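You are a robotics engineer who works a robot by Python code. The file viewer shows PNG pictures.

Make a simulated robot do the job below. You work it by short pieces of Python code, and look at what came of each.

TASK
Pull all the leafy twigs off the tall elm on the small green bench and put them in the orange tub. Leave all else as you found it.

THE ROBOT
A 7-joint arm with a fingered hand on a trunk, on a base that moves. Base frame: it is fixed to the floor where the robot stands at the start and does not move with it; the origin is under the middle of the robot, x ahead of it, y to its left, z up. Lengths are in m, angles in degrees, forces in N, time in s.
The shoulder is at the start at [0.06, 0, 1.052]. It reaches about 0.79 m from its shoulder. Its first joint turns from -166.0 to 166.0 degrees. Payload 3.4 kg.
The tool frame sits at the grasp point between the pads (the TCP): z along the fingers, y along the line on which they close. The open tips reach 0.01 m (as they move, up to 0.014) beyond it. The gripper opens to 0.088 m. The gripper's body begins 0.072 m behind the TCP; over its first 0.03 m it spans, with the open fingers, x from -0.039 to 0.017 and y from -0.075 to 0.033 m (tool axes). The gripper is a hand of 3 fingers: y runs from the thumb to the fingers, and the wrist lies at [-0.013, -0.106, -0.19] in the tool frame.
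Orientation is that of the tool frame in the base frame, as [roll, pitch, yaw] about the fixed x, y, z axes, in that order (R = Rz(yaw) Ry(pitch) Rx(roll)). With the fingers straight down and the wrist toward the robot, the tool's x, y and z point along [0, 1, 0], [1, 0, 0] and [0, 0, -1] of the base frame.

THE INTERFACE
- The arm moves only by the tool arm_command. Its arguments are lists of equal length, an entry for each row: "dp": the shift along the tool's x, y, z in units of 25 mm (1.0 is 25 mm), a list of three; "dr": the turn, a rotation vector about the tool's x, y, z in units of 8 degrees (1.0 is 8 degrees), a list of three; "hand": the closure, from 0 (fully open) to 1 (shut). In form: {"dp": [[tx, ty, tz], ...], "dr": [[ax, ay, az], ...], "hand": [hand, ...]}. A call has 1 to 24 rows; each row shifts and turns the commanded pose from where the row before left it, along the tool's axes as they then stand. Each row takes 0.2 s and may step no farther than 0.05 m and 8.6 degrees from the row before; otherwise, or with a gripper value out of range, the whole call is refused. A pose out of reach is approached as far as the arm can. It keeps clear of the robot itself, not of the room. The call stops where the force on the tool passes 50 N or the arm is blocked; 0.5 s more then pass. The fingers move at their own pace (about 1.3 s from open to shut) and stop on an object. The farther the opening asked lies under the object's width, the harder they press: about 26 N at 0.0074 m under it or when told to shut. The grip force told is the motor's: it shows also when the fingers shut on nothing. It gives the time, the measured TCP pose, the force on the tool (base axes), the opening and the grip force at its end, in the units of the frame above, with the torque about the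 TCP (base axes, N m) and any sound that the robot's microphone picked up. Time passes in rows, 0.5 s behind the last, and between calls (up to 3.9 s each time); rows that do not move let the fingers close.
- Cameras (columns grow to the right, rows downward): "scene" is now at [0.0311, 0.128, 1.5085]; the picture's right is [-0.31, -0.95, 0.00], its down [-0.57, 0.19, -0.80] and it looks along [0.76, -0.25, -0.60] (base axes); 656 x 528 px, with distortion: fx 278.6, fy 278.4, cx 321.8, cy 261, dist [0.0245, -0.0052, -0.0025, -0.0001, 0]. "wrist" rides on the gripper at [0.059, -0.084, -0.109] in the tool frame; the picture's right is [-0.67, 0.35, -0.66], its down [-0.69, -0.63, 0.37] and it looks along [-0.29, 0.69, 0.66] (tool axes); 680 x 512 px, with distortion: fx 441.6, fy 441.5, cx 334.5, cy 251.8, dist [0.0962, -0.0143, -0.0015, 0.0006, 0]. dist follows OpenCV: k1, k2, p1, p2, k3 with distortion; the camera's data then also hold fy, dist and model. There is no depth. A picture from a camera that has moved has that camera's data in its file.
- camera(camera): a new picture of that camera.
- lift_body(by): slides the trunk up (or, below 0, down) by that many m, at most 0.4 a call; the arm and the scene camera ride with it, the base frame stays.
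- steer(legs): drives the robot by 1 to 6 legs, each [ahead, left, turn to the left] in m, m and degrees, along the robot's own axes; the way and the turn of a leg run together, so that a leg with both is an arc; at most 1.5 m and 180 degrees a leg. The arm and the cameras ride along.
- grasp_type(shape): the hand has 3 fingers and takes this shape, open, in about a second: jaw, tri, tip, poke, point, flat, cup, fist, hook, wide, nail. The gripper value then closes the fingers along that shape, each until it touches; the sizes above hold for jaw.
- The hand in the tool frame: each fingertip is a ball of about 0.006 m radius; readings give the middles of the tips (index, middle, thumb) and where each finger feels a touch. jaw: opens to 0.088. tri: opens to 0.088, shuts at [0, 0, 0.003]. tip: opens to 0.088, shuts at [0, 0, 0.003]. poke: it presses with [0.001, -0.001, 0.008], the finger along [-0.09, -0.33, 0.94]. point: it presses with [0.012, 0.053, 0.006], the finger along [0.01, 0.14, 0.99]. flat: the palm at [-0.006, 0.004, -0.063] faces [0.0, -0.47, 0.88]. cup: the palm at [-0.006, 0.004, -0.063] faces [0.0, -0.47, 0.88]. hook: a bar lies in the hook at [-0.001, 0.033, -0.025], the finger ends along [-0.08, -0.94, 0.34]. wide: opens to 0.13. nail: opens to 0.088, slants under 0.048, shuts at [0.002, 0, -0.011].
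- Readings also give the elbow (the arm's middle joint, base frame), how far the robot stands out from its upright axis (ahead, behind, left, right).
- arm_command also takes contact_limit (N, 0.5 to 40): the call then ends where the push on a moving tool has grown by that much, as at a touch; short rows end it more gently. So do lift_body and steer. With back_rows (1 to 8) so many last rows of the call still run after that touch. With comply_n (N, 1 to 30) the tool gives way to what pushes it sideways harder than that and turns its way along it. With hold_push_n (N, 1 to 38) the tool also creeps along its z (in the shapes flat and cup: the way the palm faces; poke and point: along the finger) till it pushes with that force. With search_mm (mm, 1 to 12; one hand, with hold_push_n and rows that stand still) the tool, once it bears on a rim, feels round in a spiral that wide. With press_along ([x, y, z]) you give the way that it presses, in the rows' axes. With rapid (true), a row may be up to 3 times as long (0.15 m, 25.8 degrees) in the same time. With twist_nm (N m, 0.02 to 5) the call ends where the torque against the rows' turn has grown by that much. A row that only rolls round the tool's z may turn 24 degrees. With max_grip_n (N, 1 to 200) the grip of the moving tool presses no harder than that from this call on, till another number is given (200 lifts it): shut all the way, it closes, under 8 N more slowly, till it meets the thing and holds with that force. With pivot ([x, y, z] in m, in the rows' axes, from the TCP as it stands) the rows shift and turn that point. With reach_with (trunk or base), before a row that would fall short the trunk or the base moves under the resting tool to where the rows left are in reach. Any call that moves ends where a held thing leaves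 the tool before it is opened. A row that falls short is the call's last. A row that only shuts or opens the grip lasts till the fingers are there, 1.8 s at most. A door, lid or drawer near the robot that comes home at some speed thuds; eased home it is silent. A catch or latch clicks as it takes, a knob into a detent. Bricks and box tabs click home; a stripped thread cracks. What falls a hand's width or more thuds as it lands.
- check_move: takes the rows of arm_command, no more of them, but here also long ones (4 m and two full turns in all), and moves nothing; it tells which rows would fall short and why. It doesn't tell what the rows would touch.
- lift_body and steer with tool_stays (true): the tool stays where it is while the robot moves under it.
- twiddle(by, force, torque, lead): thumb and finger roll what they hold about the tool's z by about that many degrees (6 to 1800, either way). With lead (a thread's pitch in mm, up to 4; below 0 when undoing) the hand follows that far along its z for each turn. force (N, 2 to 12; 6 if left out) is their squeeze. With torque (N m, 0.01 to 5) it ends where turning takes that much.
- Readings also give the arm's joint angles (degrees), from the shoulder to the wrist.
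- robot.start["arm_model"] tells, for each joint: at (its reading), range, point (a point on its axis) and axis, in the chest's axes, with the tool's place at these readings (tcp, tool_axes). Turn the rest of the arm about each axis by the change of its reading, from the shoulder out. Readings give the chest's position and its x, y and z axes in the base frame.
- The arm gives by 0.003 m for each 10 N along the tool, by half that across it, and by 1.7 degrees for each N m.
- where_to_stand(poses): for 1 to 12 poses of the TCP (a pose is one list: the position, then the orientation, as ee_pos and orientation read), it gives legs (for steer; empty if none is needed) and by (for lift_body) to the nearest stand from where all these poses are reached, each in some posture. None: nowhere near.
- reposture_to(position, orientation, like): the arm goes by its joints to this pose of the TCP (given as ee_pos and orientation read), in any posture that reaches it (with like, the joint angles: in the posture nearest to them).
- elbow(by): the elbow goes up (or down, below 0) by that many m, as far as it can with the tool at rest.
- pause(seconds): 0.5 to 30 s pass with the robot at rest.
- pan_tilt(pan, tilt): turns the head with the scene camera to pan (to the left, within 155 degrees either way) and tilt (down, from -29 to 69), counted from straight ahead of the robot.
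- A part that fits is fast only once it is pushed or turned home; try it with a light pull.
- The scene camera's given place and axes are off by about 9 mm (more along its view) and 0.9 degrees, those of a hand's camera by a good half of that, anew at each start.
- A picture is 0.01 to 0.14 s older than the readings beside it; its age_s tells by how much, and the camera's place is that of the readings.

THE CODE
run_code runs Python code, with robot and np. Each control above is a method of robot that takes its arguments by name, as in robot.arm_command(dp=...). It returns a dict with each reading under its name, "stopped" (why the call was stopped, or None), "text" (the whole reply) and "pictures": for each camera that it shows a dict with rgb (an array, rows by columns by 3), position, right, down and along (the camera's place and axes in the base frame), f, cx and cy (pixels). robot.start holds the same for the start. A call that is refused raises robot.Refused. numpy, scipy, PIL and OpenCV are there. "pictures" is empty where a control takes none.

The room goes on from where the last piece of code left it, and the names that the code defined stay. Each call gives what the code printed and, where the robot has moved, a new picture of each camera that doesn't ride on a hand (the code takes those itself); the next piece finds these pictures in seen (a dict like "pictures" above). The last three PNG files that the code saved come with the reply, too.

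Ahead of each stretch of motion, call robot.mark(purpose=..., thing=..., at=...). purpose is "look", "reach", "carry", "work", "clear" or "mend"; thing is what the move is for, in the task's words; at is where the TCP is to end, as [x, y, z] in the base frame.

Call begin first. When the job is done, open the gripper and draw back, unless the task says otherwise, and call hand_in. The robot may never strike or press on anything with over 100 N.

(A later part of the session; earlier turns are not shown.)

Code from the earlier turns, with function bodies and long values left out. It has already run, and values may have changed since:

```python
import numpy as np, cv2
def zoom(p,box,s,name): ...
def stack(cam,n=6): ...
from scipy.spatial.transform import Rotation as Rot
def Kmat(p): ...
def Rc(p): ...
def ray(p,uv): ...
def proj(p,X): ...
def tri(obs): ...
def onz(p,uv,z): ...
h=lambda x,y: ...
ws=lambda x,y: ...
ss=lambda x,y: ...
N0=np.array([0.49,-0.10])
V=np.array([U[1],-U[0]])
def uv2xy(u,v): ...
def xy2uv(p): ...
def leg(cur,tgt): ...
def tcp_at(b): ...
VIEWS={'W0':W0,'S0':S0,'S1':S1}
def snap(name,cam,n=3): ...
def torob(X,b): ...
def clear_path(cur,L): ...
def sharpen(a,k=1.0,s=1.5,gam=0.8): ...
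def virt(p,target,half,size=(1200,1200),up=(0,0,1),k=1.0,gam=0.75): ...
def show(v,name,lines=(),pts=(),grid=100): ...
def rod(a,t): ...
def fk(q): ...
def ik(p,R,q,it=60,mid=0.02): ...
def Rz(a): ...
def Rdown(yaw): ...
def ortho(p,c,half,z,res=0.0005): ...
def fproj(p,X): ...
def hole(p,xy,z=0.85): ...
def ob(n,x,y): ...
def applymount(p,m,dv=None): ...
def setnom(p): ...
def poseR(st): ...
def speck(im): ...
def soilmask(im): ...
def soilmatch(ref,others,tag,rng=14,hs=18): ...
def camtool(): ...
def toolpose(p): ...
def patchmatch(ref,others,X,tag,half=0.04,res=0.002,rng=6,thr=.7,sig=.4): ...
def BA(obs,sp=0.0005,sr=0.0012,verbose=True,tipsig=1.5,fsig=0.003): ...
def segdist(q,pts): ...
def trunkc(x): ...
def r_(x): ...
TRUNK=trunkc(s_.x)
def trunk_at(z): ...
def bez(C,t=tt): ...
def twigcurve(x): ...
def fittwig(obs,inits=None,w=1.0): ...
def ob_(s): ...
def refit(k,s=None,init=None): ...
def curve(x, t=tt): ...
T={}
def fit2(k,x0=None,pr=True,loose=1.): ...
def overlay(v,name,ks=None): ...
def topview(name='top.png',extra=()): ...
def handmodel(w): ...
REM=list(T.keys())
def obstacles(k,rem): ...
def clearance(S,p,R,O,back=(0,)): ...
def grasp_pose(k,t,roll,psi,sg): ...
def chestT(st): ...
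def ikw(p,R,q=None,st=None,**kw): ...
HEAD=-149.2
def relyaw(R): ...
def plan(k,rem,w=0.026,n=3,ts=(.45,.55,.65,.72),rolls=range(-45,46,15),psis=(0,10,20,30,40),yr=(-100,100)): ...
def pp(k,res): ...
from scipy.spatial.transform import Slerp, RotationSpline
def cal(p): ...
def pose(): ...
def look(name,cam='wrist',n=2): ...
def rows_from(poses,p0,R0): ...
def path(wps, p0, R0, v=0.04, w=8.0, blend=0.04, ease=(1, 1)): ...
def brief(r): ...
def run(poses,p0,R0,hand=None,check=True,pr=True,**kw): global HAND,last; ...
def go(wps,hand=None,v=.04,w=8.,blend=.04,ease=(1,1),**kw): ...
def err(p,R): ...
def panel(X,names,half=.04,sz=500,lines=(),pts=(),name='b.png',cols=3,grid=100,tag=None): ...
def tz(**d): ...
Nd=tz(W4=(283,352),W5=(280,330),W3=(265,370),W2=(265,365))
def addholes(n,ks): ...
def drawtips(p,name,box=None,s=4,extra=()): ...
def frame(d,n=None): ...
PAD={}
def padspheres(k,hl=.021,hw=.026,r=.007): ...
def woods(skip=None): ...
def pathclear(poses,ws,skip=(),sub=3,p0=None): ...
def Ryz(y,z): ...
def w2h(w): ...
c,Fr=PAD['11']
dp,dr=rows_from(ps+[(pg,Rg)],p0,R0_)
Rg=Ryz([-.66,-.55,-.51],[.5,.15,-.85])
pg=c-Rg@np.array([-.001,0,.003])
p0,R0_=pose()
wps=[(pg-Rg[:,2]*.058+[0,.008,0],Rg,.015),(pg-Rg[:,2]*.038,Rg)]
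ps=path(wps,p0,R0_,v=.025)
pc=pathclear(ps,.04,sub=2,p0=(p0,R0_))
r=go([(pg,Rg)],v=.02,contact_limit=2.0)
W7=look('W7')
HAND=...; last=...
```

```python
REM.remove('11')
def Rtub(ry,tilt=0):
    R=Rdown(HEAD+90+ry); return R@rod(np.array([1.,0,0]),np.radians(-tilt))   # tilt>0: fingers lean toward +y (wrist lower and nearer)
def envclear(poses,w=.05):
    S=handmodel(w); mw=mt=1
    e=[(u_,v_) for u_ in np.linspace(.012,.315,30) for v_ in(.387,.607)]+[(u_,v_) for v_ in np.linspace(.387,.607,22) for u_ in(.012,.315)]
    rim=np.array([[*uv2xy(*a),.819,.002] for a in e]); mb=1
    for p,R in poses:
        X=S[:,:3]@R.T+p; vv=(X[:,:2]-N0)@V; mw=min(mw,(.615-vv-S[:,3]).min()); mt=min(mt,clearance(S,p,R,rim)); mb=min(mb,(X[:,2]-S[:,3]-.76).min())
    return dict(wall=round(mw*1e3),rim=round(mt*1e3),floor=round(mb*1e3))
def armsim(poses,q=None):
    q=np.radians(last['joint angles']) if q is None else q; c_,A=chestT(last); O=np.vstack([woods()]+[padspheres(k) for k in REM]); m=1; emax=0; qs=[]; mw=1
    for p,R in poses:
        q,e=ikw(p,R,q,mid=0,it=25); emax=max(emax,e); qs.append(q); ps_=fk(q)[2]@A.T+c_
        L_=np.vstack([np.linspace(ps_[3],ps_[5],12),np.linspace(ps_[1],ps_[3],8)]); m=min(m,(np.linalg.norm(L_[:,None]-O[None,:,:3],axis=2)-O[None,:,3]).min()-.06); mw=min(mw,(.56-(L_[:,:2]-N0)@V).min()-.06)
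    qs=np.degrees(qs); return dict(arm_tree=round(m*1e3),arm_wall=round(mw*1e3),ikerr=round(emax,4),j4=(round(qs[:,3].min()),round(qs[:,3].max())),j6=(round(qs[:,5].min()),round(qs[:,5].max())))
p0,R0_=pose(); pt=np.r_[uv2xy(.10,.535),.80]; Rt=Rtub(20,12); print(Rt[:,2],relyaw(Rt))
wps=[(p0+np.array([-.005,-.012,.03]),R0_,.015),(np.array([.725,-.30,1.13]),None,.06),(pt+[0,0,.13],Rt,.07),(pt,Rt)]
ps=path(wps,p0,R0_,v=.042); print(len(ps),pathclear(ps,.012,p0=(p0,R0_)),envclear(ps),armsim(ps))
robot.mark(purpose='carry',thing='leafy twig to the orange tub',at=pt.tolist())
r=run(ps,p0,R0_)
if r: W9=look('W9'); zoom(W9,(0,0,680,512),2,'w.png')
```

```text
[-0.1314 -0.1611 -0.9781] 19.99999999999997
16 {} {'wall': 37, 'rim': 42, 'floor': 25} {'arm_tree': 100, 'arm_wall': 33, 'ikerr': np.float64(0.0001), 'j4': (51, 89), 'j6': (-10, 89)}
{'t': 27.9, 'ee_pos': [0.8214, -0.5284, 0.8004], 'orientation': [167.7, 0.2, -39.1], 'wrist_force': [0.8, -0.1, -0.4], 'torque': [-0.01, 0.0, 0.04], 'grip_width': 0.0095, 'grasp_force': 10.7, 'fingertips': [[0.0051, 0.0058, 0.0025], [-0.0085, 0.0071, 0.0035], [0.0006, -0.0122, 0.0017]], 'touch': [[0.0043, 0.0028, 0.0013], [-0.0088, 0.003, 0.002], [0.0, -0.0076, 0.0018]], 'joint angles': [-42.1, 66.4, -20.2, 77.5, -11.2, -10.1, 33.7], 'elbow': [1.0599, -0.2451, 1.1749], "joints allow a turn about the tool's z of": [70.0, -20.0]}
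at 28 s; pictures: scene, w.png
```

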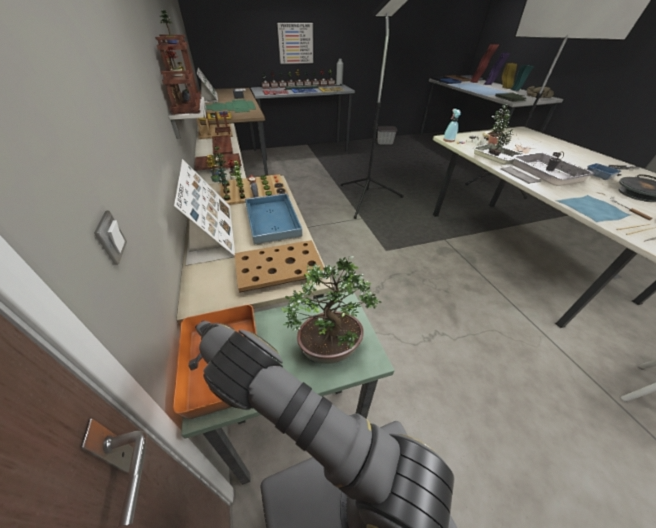

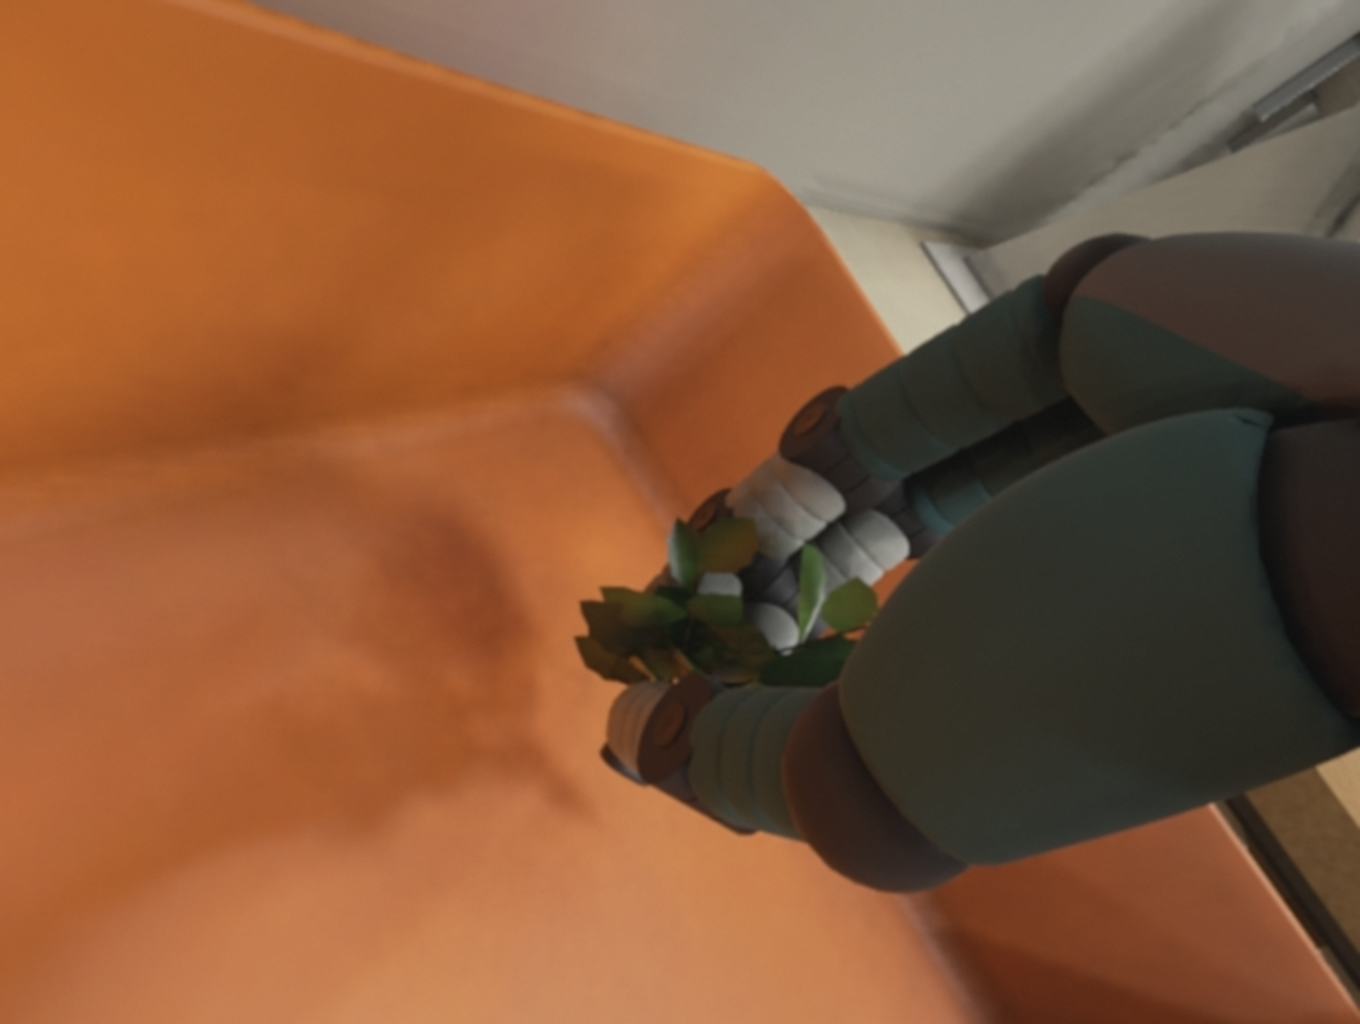

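```python
def padline(k,hl=.02,hw=.025):
    a=np.linspace(0,2*np.pi,40); return PAD[k][0]+np.c_[hl*np.cos(a),hw*np.sin(a),0*a]@PAD[k][1].T
def tooltoplane(p,uv,x):
    tp,tR=toolpose(p); o,d=ray(p,uv); o=tR.T@(o-tp); d=tR.T@d; return o+d*(x-o[0])/d[0]
for n,dip,pip,ip in[('W4',h(772,402),h(850,368),h(595,915)),('W7',(160+643/3,160+192/3),(160+790/3,160+75/3),(160+470/3,160+775/3)),('W5',(200+660/4,170+270/4),(200+868/4,170+97/4),(200+510/4,170+890/4)),('W9',h(712,515),h(815,420),h(670,725))]:
    print(n,VIEWS[n]['state']['grip_width'],tooltoplane(VIEWS[n],dip,.014),tooltoplane(VIEWS[n],pip,.017),tooltoplane(VIEWS[n],ip,.009))
for k,ns,nm in[('21',['W0','W1','W2','W5','W6','W8'],'a.png'),('10',['W0','W2','W3','W4','W6','W8'],'b.png'),('8',['W1','W2','W3','W4','W5','W8'],'c.png')]:
    panel(PAD[k][0],ns,.045,600,lines=[('',padline(k),'red')],name=nm)
```

```text
W4 0.0877 [ 0.014   0.0395 -0.0143] [ 0.017   0.0265 -0.0359] [ 0.009  -0.0444 -0.0171]
W7 0.0421 [ 0.014   0.0265 -0.0143] [ 0.017   0.0259 -0.0356] [ 0.009  -0.0368 -0.0184]
W5 0.0251 [ 0.014   0.0217 -0.0119] [ 0.017   0.0233 -0.0338] [ 0.009  -0.0305 -0.0179]
W9 0.0095 [ 0.014   0.0115 -0.0129] [ 0.017   0.0163 -0.033 ] [ 0.009  -0.0224 -0.0165]
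at 28 s; pictures: a.png, b.png, c.png
```

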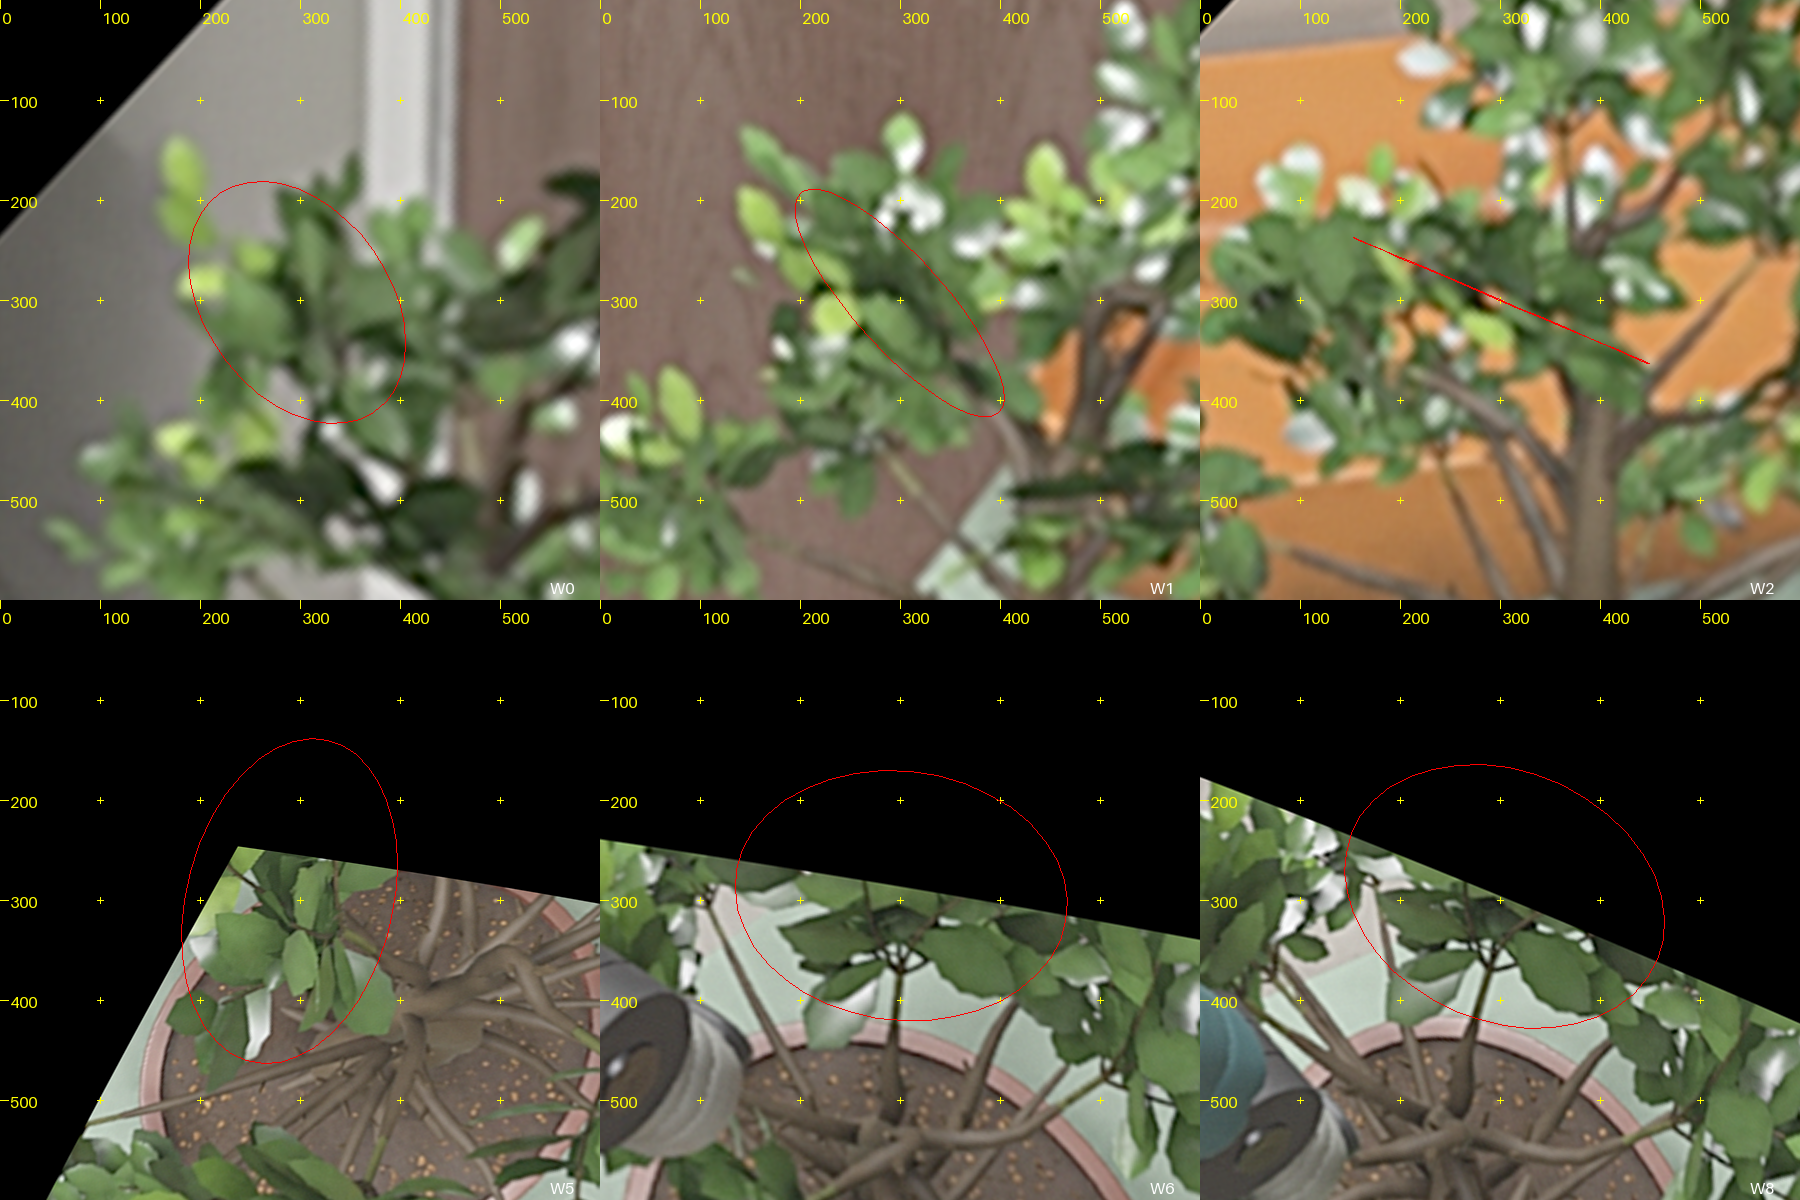

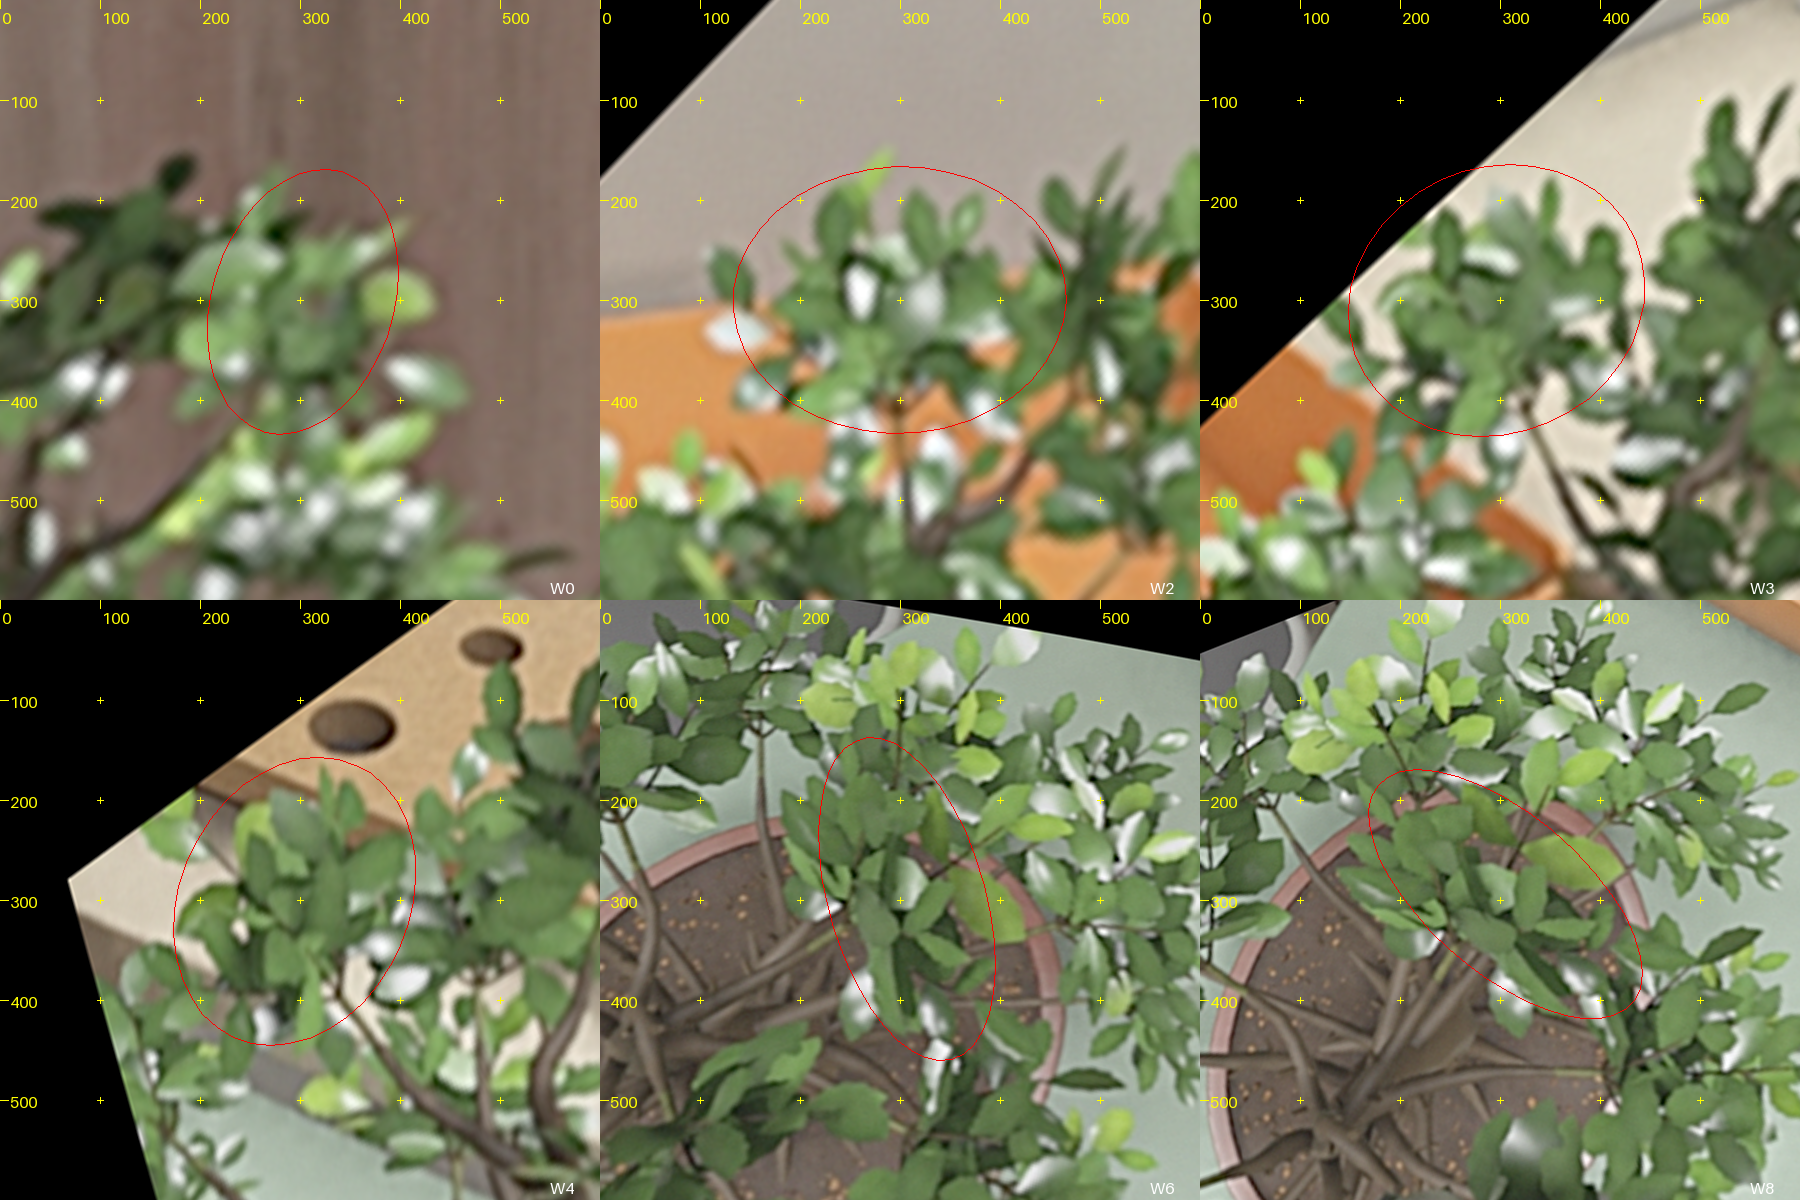

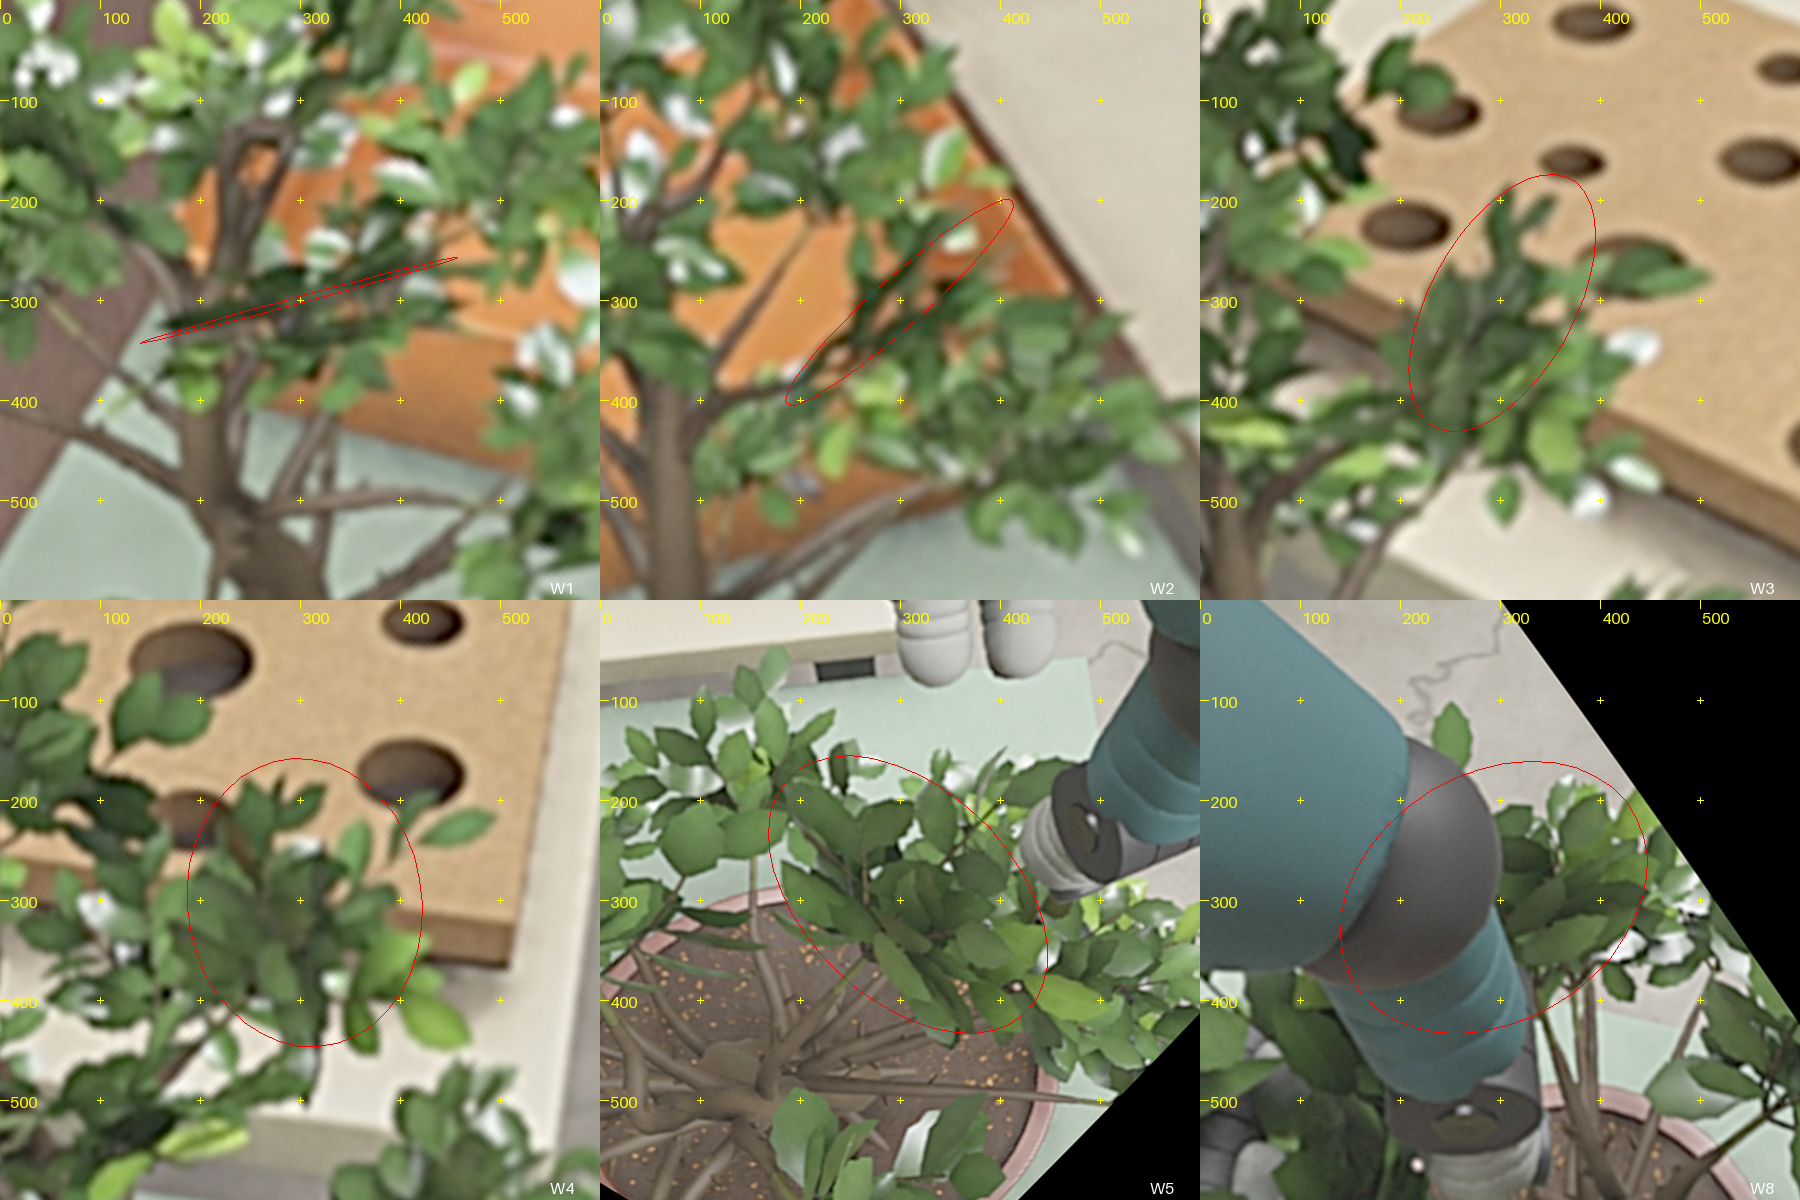

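```python
def handmodel(w):
    hh=w/2+.006; S=[]; H_=[.006,.019,.0275,.05]
    dip=np.interp(hh,H_,[.0145,.024,.029,.043]); pip=np.interp(hh,H_,[.019,.026,.029,.031]); ip=np.interp(hh,H_,[.017,.029,.035,.044])
    def chain(pts):
        for (a,ra),(b_,rb) in zip(pts[:-1],pts[1:]):
            n=max(2,int(np.linalg.norm(np.array(a)-b_)/.007))
            for s_ in np.linspace(0,1,n,endpoint=False): S.append([*(np.array(a)*(1-s_)+np.array(b_)*s_),ra*(1-s_)+rb*s_])
        S.append([*pts[-1][0],pts[-1][1]])
    for xs in((.005,.007,.009,.011),(-.009,-.011,-.013,-.014)):
        chain([((xs[0],hh,.003),.006),((xs[1],dip,-.013),.0075),((xs[2],pip,-.034),.0085),((xs[3],.015,-.07),.011)])
    chain([((0,-hh,.003),.006),((0,-ip,-.017),.008),((0,-.5*ip-.02,-.045),.010),((0,-.04,-.075),.017)])
    for y in(.002,-.025,-.05): S.append([-.011,y,-.097,.028])
    S+=[[-.013,-.07,-.135,.04],[-.013,-.106,-.19,.055],[.064,-.097,-.122,.032],[.03,-.085,-.125,.025]]
    return np.array(S)
def padspheres(k,hl=.021,hw=.026):
    c,Fr=PAD[k]; g=[(0,0,.009)]+[(.42*hl*np.cos(a),.42*hw*np.sin(a),.008) for a in np.arange(0,6.28,.785)]+[(.8*hl*np.cos(a),.82*hw*np.sin(a),.005) for a in np.arange(0,6.28,.393)]; g=np.array(g)
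    return np.c_[c+g[:,:2]@Fr[:,:2].T,g[:,2]]
def gpose(k,al,be,sg,out=0.):
    c,Fr=PAD[k]; d,s_,n=Fr.T; a=np.cos(np.radians(al))*d+np.sin(np.radians(al))*s_; b_=np.radians(be)
    back=np.cos(b_)*a+np.sin(b_)*n; up=-np.sin(b_)*a+np.cos(b_)*n
    R=Ryz(-sg*up,-back); return c+d*out-R@np.array([-.001,0,.003]),R,a
WO=0.036
def plan(k,Rcur=None,n=3,als=range(-90,91,15),bes=(0,10,20),sgs=(1,-1),wrot=1.,q0=None):
    O=np.vstack([woods()]+[padspheres(j) for j in REM if j!=k]); S=handmodel(WO); out=[]
    for al in als:
        for be in bes:
            for sg in sgs:
                p,R,a=gpose(k,al,be,sg); ch=min(clearance(S,p+a*d_,R,O) for d_ in(0,.025,.05)); fl=(R@np.array([.013,.106,.19]))/.218; ft=np.degrees(np.arccos(-fl[2]))
                rot=0 if Rcur is None else np.degrees(Rot.from_matrix(Rcur.T@R).magnitude())
                out.append((-min(ch,.014)*700+(al/50)**2+(be/12)**2+(ft/35)**2+wrot*(rot/70)**2,al,be,sg,ch,relyaw(R),ft,rot))
    out.sort(); res=[]
    for o in out[:25]:
        p,R,a=gpose(k,*o[1:4]); ry=o[5]; q=np.radians([10,30,10,70,0,80,-np.clip(ry,-150,150)]); ok=True
        for d_ in(.055,0):
            q,e=ikw(p+a*d_,R,q,it=40,mid=.01); ok&=e<1e-3 and .5<q[3]<2.45 and abs(q[5])<1.92 and abs(q[6])<2.8
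        if ok: res.append(o+(np.degrees(q).round(),))
        if len(res)>=n: break
    return res
def pp(k,res):
    for o in res: print(k.rjust(2),'c %.1f al %d be %d sg %d clear %.3f yaw %.0f flange %.0f rot %.0f'%o[:8],o[8])
    if not res: print(k,'none')
keep=list(REM)
for k in['10','13','8','21','9','14','15','7','6','20','5','3','12','16','17','18','4','2','1']:
    pp(k,plan(k,None,n=2)); REM.remove(k)
REM[:]=keep
```

```text
10 c -9.8 al 0 be 0 sg 1 clear 0.020 yaw 77 flange 5 rot 0 [ 10.  24.  10.  78.  -0.  77. -78.]
10 c -9.6 al 15 be 0 sg 1 clear 0.019 yaw 77 flange 10 rot 0 [ 11.  13.  11.  94.  -1.  61. -86.]
13 c -8.2 al 30 be 10 sg 1 clear 0.020 yaw 32 flange 25 rot 0 [ -2.  39.   6.  65. -25.  78. -37.]
13 c -7.6 al 45 be 0 sg 1 clear 0.017 yaw 25 flange 41 rot 0 [ -9.  39.   4.  71. -39.  77. -36.]
 8 c -9.3 al -15 be 0 sg 1 clear 0.018 yaw -52 flange 21 rot 0 [29. 31.  7. 70. 10. 79. 36.]
 8 c -9.1 al 0 be 10 sg 1 clear 0.016 yaw -52 flange 6 rot 0 [21. 31.  5. 68. -4. 79. 36.]
21 c -9.5 al 0 be 0 sg 1 clear 0.020 yaw -139 flange 18 rot 0 [ 28.   7.   6. 102.   8.  67. 115.]
21 c -9.4 al 15 be 0 sg 1 clear 0.020 yaw -139 flange 20 rot 0 [ 32.  17.   8.  90.  11.  81. 103.]
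 9 c -8.9 al -15 be 0 sg 1 clear 0.014 yaw 163 flange 31 rot 0 [   6.   -3.   11.  123.  -23.   50. -133.]
 9 c -8.6 al -15 be 10 sg 1 clear 0.017 yaw 159 flange 22 rot 0 [   7.    2.    9.  115.  -15.   60. -142.]
14 c -8.7 al 0 be 10 sg 1 clear 0.014 yaw 117 flange 22 rot 0 [ -3.  13.  10. 107. -19.  58. -95.]
14 c -8.6 al 15 be 10 sg 1 clear 0.016 yaw 121 flange 23 rot 0 [   3.    5.   12.  117.  -15.   45. -111.]
15 c -8.4 al 0 be 0 sg 1 clear 0.020 yaw 82 flange 41 rot 0 [-17.  45.   3.  70. -31.  83. -54.]
15 c -8.3 al 0 be 10 sg 1 clear 0.018 yaw 82 flange 31 rot 0 [-12.  40.   5.  74. -25.  78. -57.]
7 none
 6 c -0.3 al -15 be 10 sg 1 clear 0.003 yaw -78 flange 29 rot 0 [36. 37.  7. 75. 16. 75. 51.]
 6 c -0.3 al 0 be 20 sg 1 clear 0.005 yaw -73 flange 16 rot 0 [29. 39.  5. 68.  3. 78. 48.]
20 c -8.3 al 15 be 0 sg 1 clear 0.020 yaw -165 flange 41 rot 0 [ 34.  -1.  -3. 133.  47.  48.  83.]
20 c -8.2 al 15 be 10 sg 1 clear 0.018 yaw -160 flange 31 rot 0 [ 33.  -0.   1. 128.  31.  49. 100.]
5 none
 3 c -7.7 al 0 be 10 sg 1 clear 0.018 yaw -104 flange 42 rot 0 [48. 43.  8. 81. 25. 74. 52.]
 3 c -7.6 al 0 be 0 sg 1 clear 0.016 yaw -104 flange 51 rot 0 [52. 49. 10. 77. 30. 80. 48.]
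12 c -7.7 al -15 be 10 sg 1 clear 0.019 yaw 146 flange 40 rot 0 [ -1.   4.  17. 136. -52.  39. -80.]
12 c -7.3 al -30 be 10 sg 1 clear 0.019 yaw 139 flange 41 rot 0 [-11.  12.   9. 126. -47.  51. -71.]
16 c -7.6 al 0 be 10 sg 1 clear 0.017 yaw 98 flange 43 rot 0 [-23.  40.   2.  91. -38.  66. -51.]
16 c -7.6 al 0 be 0 sg 1 clear 0.019 yaw 98 flange 52 rot 0 [-28.  46.   0.  88. -44.  72. -46.]
17 c 10.9 al 30 be 0 sg 1 clear -0.011 yaw 56 flange 61 rot 0 [-22.  68.  -2.  52. -45.  89. -52.]
17 c 11.0 al 30 be 10 sg 1 clear -0.011 yaw 86 flange 51 rot 0 [-20.  62.  -3.  58. -37.  81. -55.]
18 c -7.6 al 15 be 10 sg 1 clear 0.017 yaw 69 flange 42 rot 0 [-17.  62.   1.  58. -31.  80. -47.]
18 c -7.3 al 30 be 10 sg 1 clear 0.017 yaw 77 flange 43 rot 0 [-20.  52.   0.  75. -38.  67. -49.]
4 none
 2 c -7.5 al -15 be 10 sg 1 clear 0.018 yaw -93 flange 44 rot 0 [46. 60.  9. 61. 23. 78. 49.]
 2 c -7.1 al -30 be 10 sg 1 clear 0.019 yaw -101 flange 45 rot 0 [50. 51. 10. 79. 31. 63. 52.]
 1 c -6.7 al 45 be 10 sg 1 clear 0.018 yaw -153 flange 44 rot 0 [ 48.  22.   7. 130.  50.  47.  52.]
 1 c -6.6 al 45 be 0 sg 1 clear 0.019 yaw -177 flange 54 rot 0 [ 53.  28.   7. 129.  59.  52.  39.]
at 28 s; pictures: none, as the robot has not moved
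```

```python
panel(PAD['10'][0],['W0','W2','W3','W4','W6','W8'],.045,600,name='/tmp/x.png')
Nn=tz(W2=(295,390),W3=(322,395),W4=(332,385),W8=(262,345)); Bb=tz(W2=(303,470),W3=(360,480),W4=(390,455),W8=(235,392),W6=(203,352)); print((PAD['10'][0]-Nn)@PAD['10'][1],(Nn-Bb)/np.linalg.norm(Nn-Bb),PAD['10'][1][:,0])
```

```text
[ 0.7569 -0.1936  1.0672] ['W2[0 5]', 'W3[-1 -3]', 'W4[ 5 -2]', 'W8[-1 -6]']
[ 0.7529 -0.1851  1.0577] ['W2[ 4 12]', 'W3[ 0 -7]', 'W4[-2 -6]', 'W8[-2 -6]', 'W6[-4  0]']
[ 0.0141 -0.0012 -0.0007] [ 0.3003 -0.6353  0.7115] [ 0.1699 -0.5217  0.8361]
at 28 s; pictures: x.png
```

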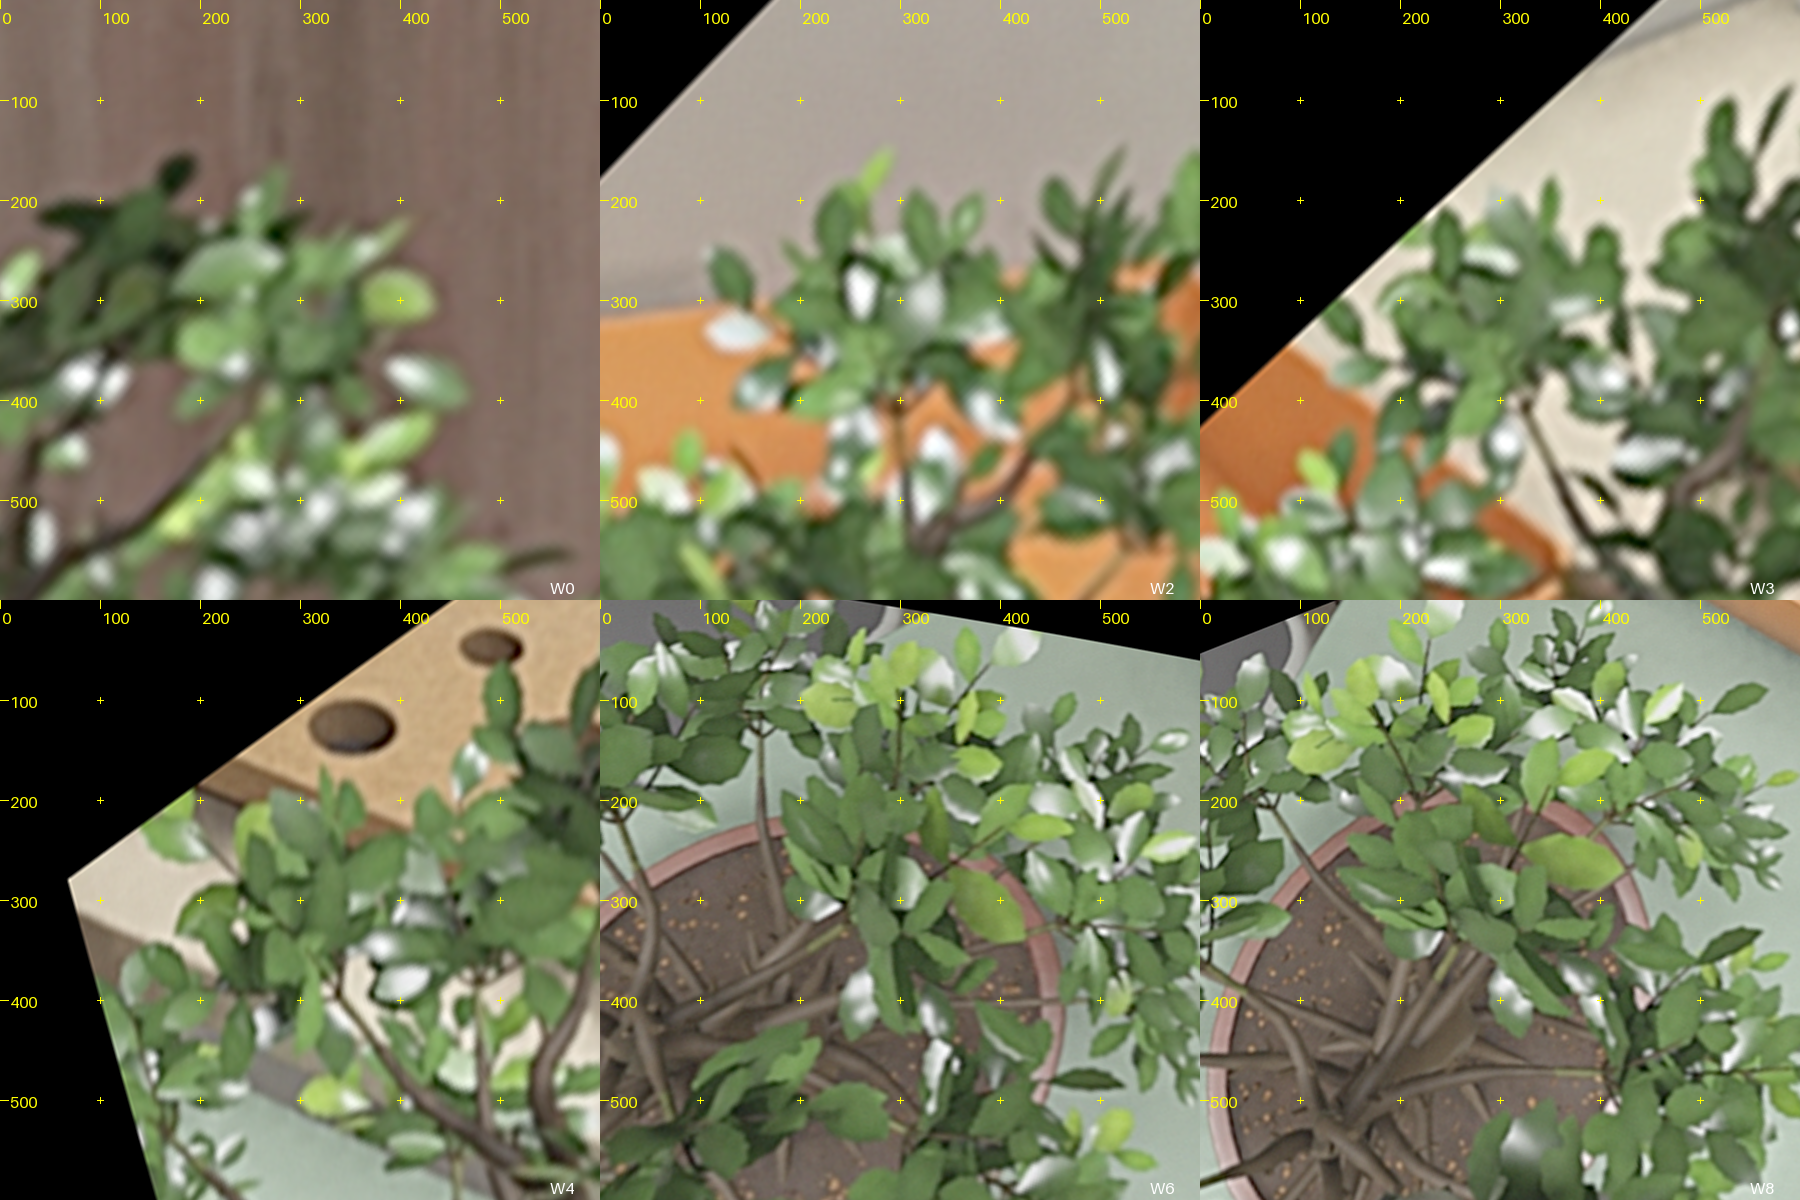

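```python
NODE={'11':Nd,'10':Nn}; OFF=0.020
def setpad(k,node,d,n=None):
    Fr=frame(d,n); NODE[k]=np.array(node); PAD[k]=[node+Fr[:,0]*OFF,Fr]
setpad('10',Nn,[.25,-.60,.76])
CUR={}
def reachpath(k,g,via=(),pre=.045,up=.09):
    pg,Rg,a=gpose(k,*g); p0,R0_=pose()
    wps=[(p0+[0,0,up],None,.05)]+list(via)+[(pg+a*(pre+.04),Rg,.035),(pg+a*pre,Rg)]
    ps=path(wps,p0,R0_,v=.042,w=8.2); CUR.update(k=k,g=g,pg=pg,Rg=Rg,a=a,ps=ps,p0=p0,R0=R0_)
    print(len(ps),pathclear(ps,WO,p0=(p0,R0_)),envclear(ps,WO),armsim(ps)); return ps
NV=[10]
def snapw(tag=None,box=(100,120,500,512),s=3,name='a.png',ks=None):
    n='W%d'%NV[0]; NV[0]+=1; p=look(n); ks=ks or [CUR['k']]; ex=[]
    for k in ks:
        if k in PAD: ex+=[(padline(k),'red'),(np.array([PAD[k][0]-PAD[k][1][:,0]*.035,PAD[k][0]-PAD[k][1][:,0]*OFF]),'magenta')]
    drawtips(p,name,box,s,ex); print('view',n); return p
def release_reach(thing='leafy twig'):
    global last,HAND
    robot.mark(purpose='clear',thing='leafy twig in the orange tub',at=CUR['p0'].tolist())
    last=robot.arm_command(dp=[[0,0,0]],dr=[[0,0,0]],hand=[w2h(WO)]); HAND=w2h(WO); print({k:last.get(k) for k in('t','grip_width','touch','heard','stopped')})
    if any(t is not None for t in (last.get('touch') or [])): print('still touching'); return None
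    robot.mark(purpose='reach',thing=thing,at=CUR['pg'].tolist())
    r=run(CUR['ps'],CUR['p0'],CUR['R0'])
    if r: print(err(*CUR['ps'][-1]))
    return r
reachpath('10',(0,0,1))
```

```text
14 {} {'wall': 40, 'rim': 49, 'floor': 41} {'arm_tree': 102, 'arm_wall': 33, 'ikerr': np.float64(0.0001), 'j4': (61, 78), 'j6': (-7, 94)}
at 28 s; pictures: none, as the robot has not moved
```

```python
r=release_reach()
if r: snapw()
```

```text
{'t': 29.3, 'grip_width': 0.036, 'touch': None, 'heard': None, 'stopped': None}
{'t': 32.9, 'ee_pos': [0.7745, -0.233, 1.1196], 'orientation': [-139.8, 0.0, 22.3], 'wrist_force': [0.8, -0.6, -0.1], 'torque': [0.03, -0.01, -0.01], 'grip_width': 0.0369, 'grasp_force': 0.0, 'fingertips': [[0.0054, 0.024, 0.0031], [-0.0079, 0.0235, 0.0034], [0.0001, -0.0247, 0.0021]], 'joint angles': [22.3, 30.6, 42.7, 68.9, -23.3, 89.2, -64.5], 'elbow': [0.9954, -0.0532, 1.3127], "joints allow a turn about the tool's z of": [200.0, -30.0]}
(array([-0.1, -1.1,  1.3]), array([-0.1,  0.2,  0.1]))
view W10
at 33 s; pictures: scene, a.png
```

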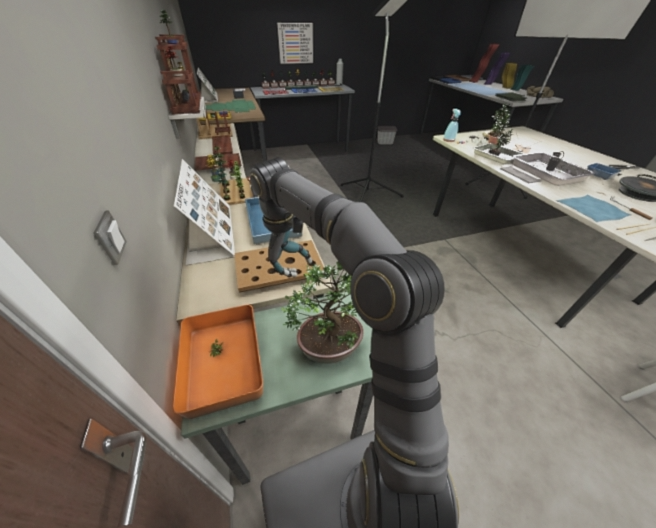

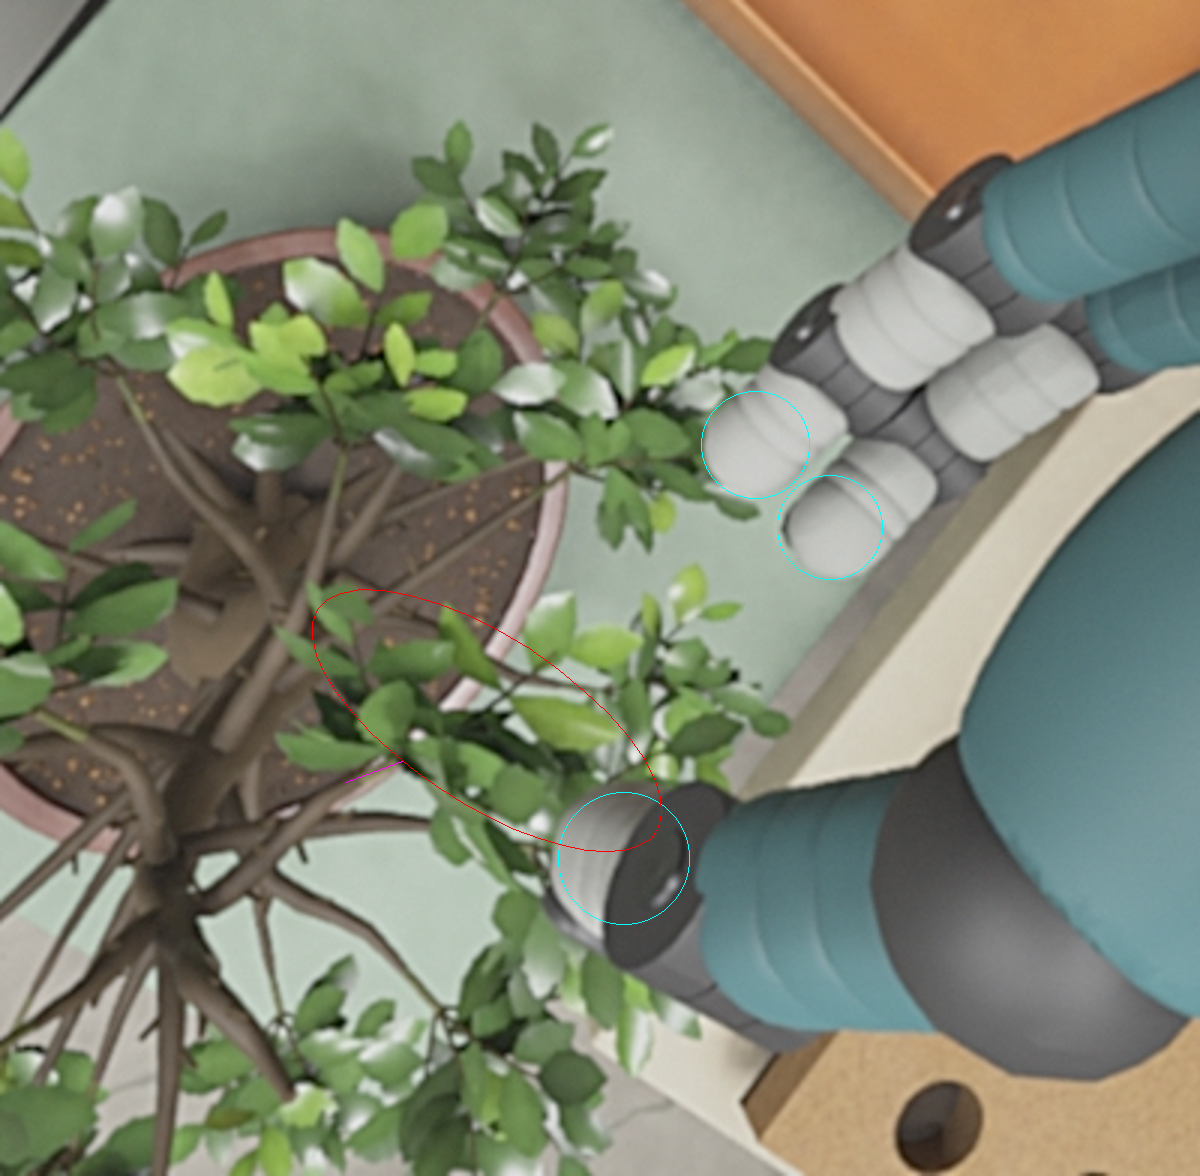

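```python
def grasp(gn=5,pic=True):
    global last,HAND
    pg,Rg,a=gpose(CUR['k'],*CUR['g']); CUR.update(pg=pg,Rg=Rg,a=a)
    robot.mark(purpose='reach',thing='leafy twig',at=pg.tolist())
    r=go([(pg,Rg)],v=.03,contact_limit=1.8,pr=False); print(err(pg,Rg),{k:r.get(k) for k in('t','stopped','touch','heard','wrist_force')})
    if pic: snapw(box=(160,160,480,512),name='a.png')
    if r['stopped'] or r.get('touch'): return False
    last=robot.arm_command(dp=[[0,0,0]],dr=[[0,0,0]],hand=[1.0],max_grip_n=gn); HAND=1.0; print({k:last.get(k) for k in('t','stopped','grip_width','grasp_force','fingertips','touch','heard','mean force','torque')})
    if pic: snapw(box=(160,160,480,512),name='b.png')
    return True
grasp(5)
```

```text
(array([-0.7,  1.3, -0.9]), array([-0.2, -0.2, -0.2])) {'t': 35.3, 'stopped': None, 'touch': None, 'heard': None, 'wrist_force': [0.5, -1.1, -0.1]}
view W11
{'t': 36.7, 'stopped': None, 'grip_width': 0.0178, 'grasp_force': 5.0, 'fingertips': [[0.005, 0.0124, 0.0038], [-0.0103, 0.0141, 0.0032], [-0.0001, -0.0183, 0.001]], 'touch': [[0.005, 0.0091, 0.0032], [-0.0088, 0.0097, 0.0027], [-0.0008, -0.0126, 0.0022]], 'heard': 'pop', 'mean force': [-0.04, 0.1, -0.18], 'torque': [0.01, 0.03, -0.02]}
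view W12
at 37 s; pictures: scene, a.png, b.png
```

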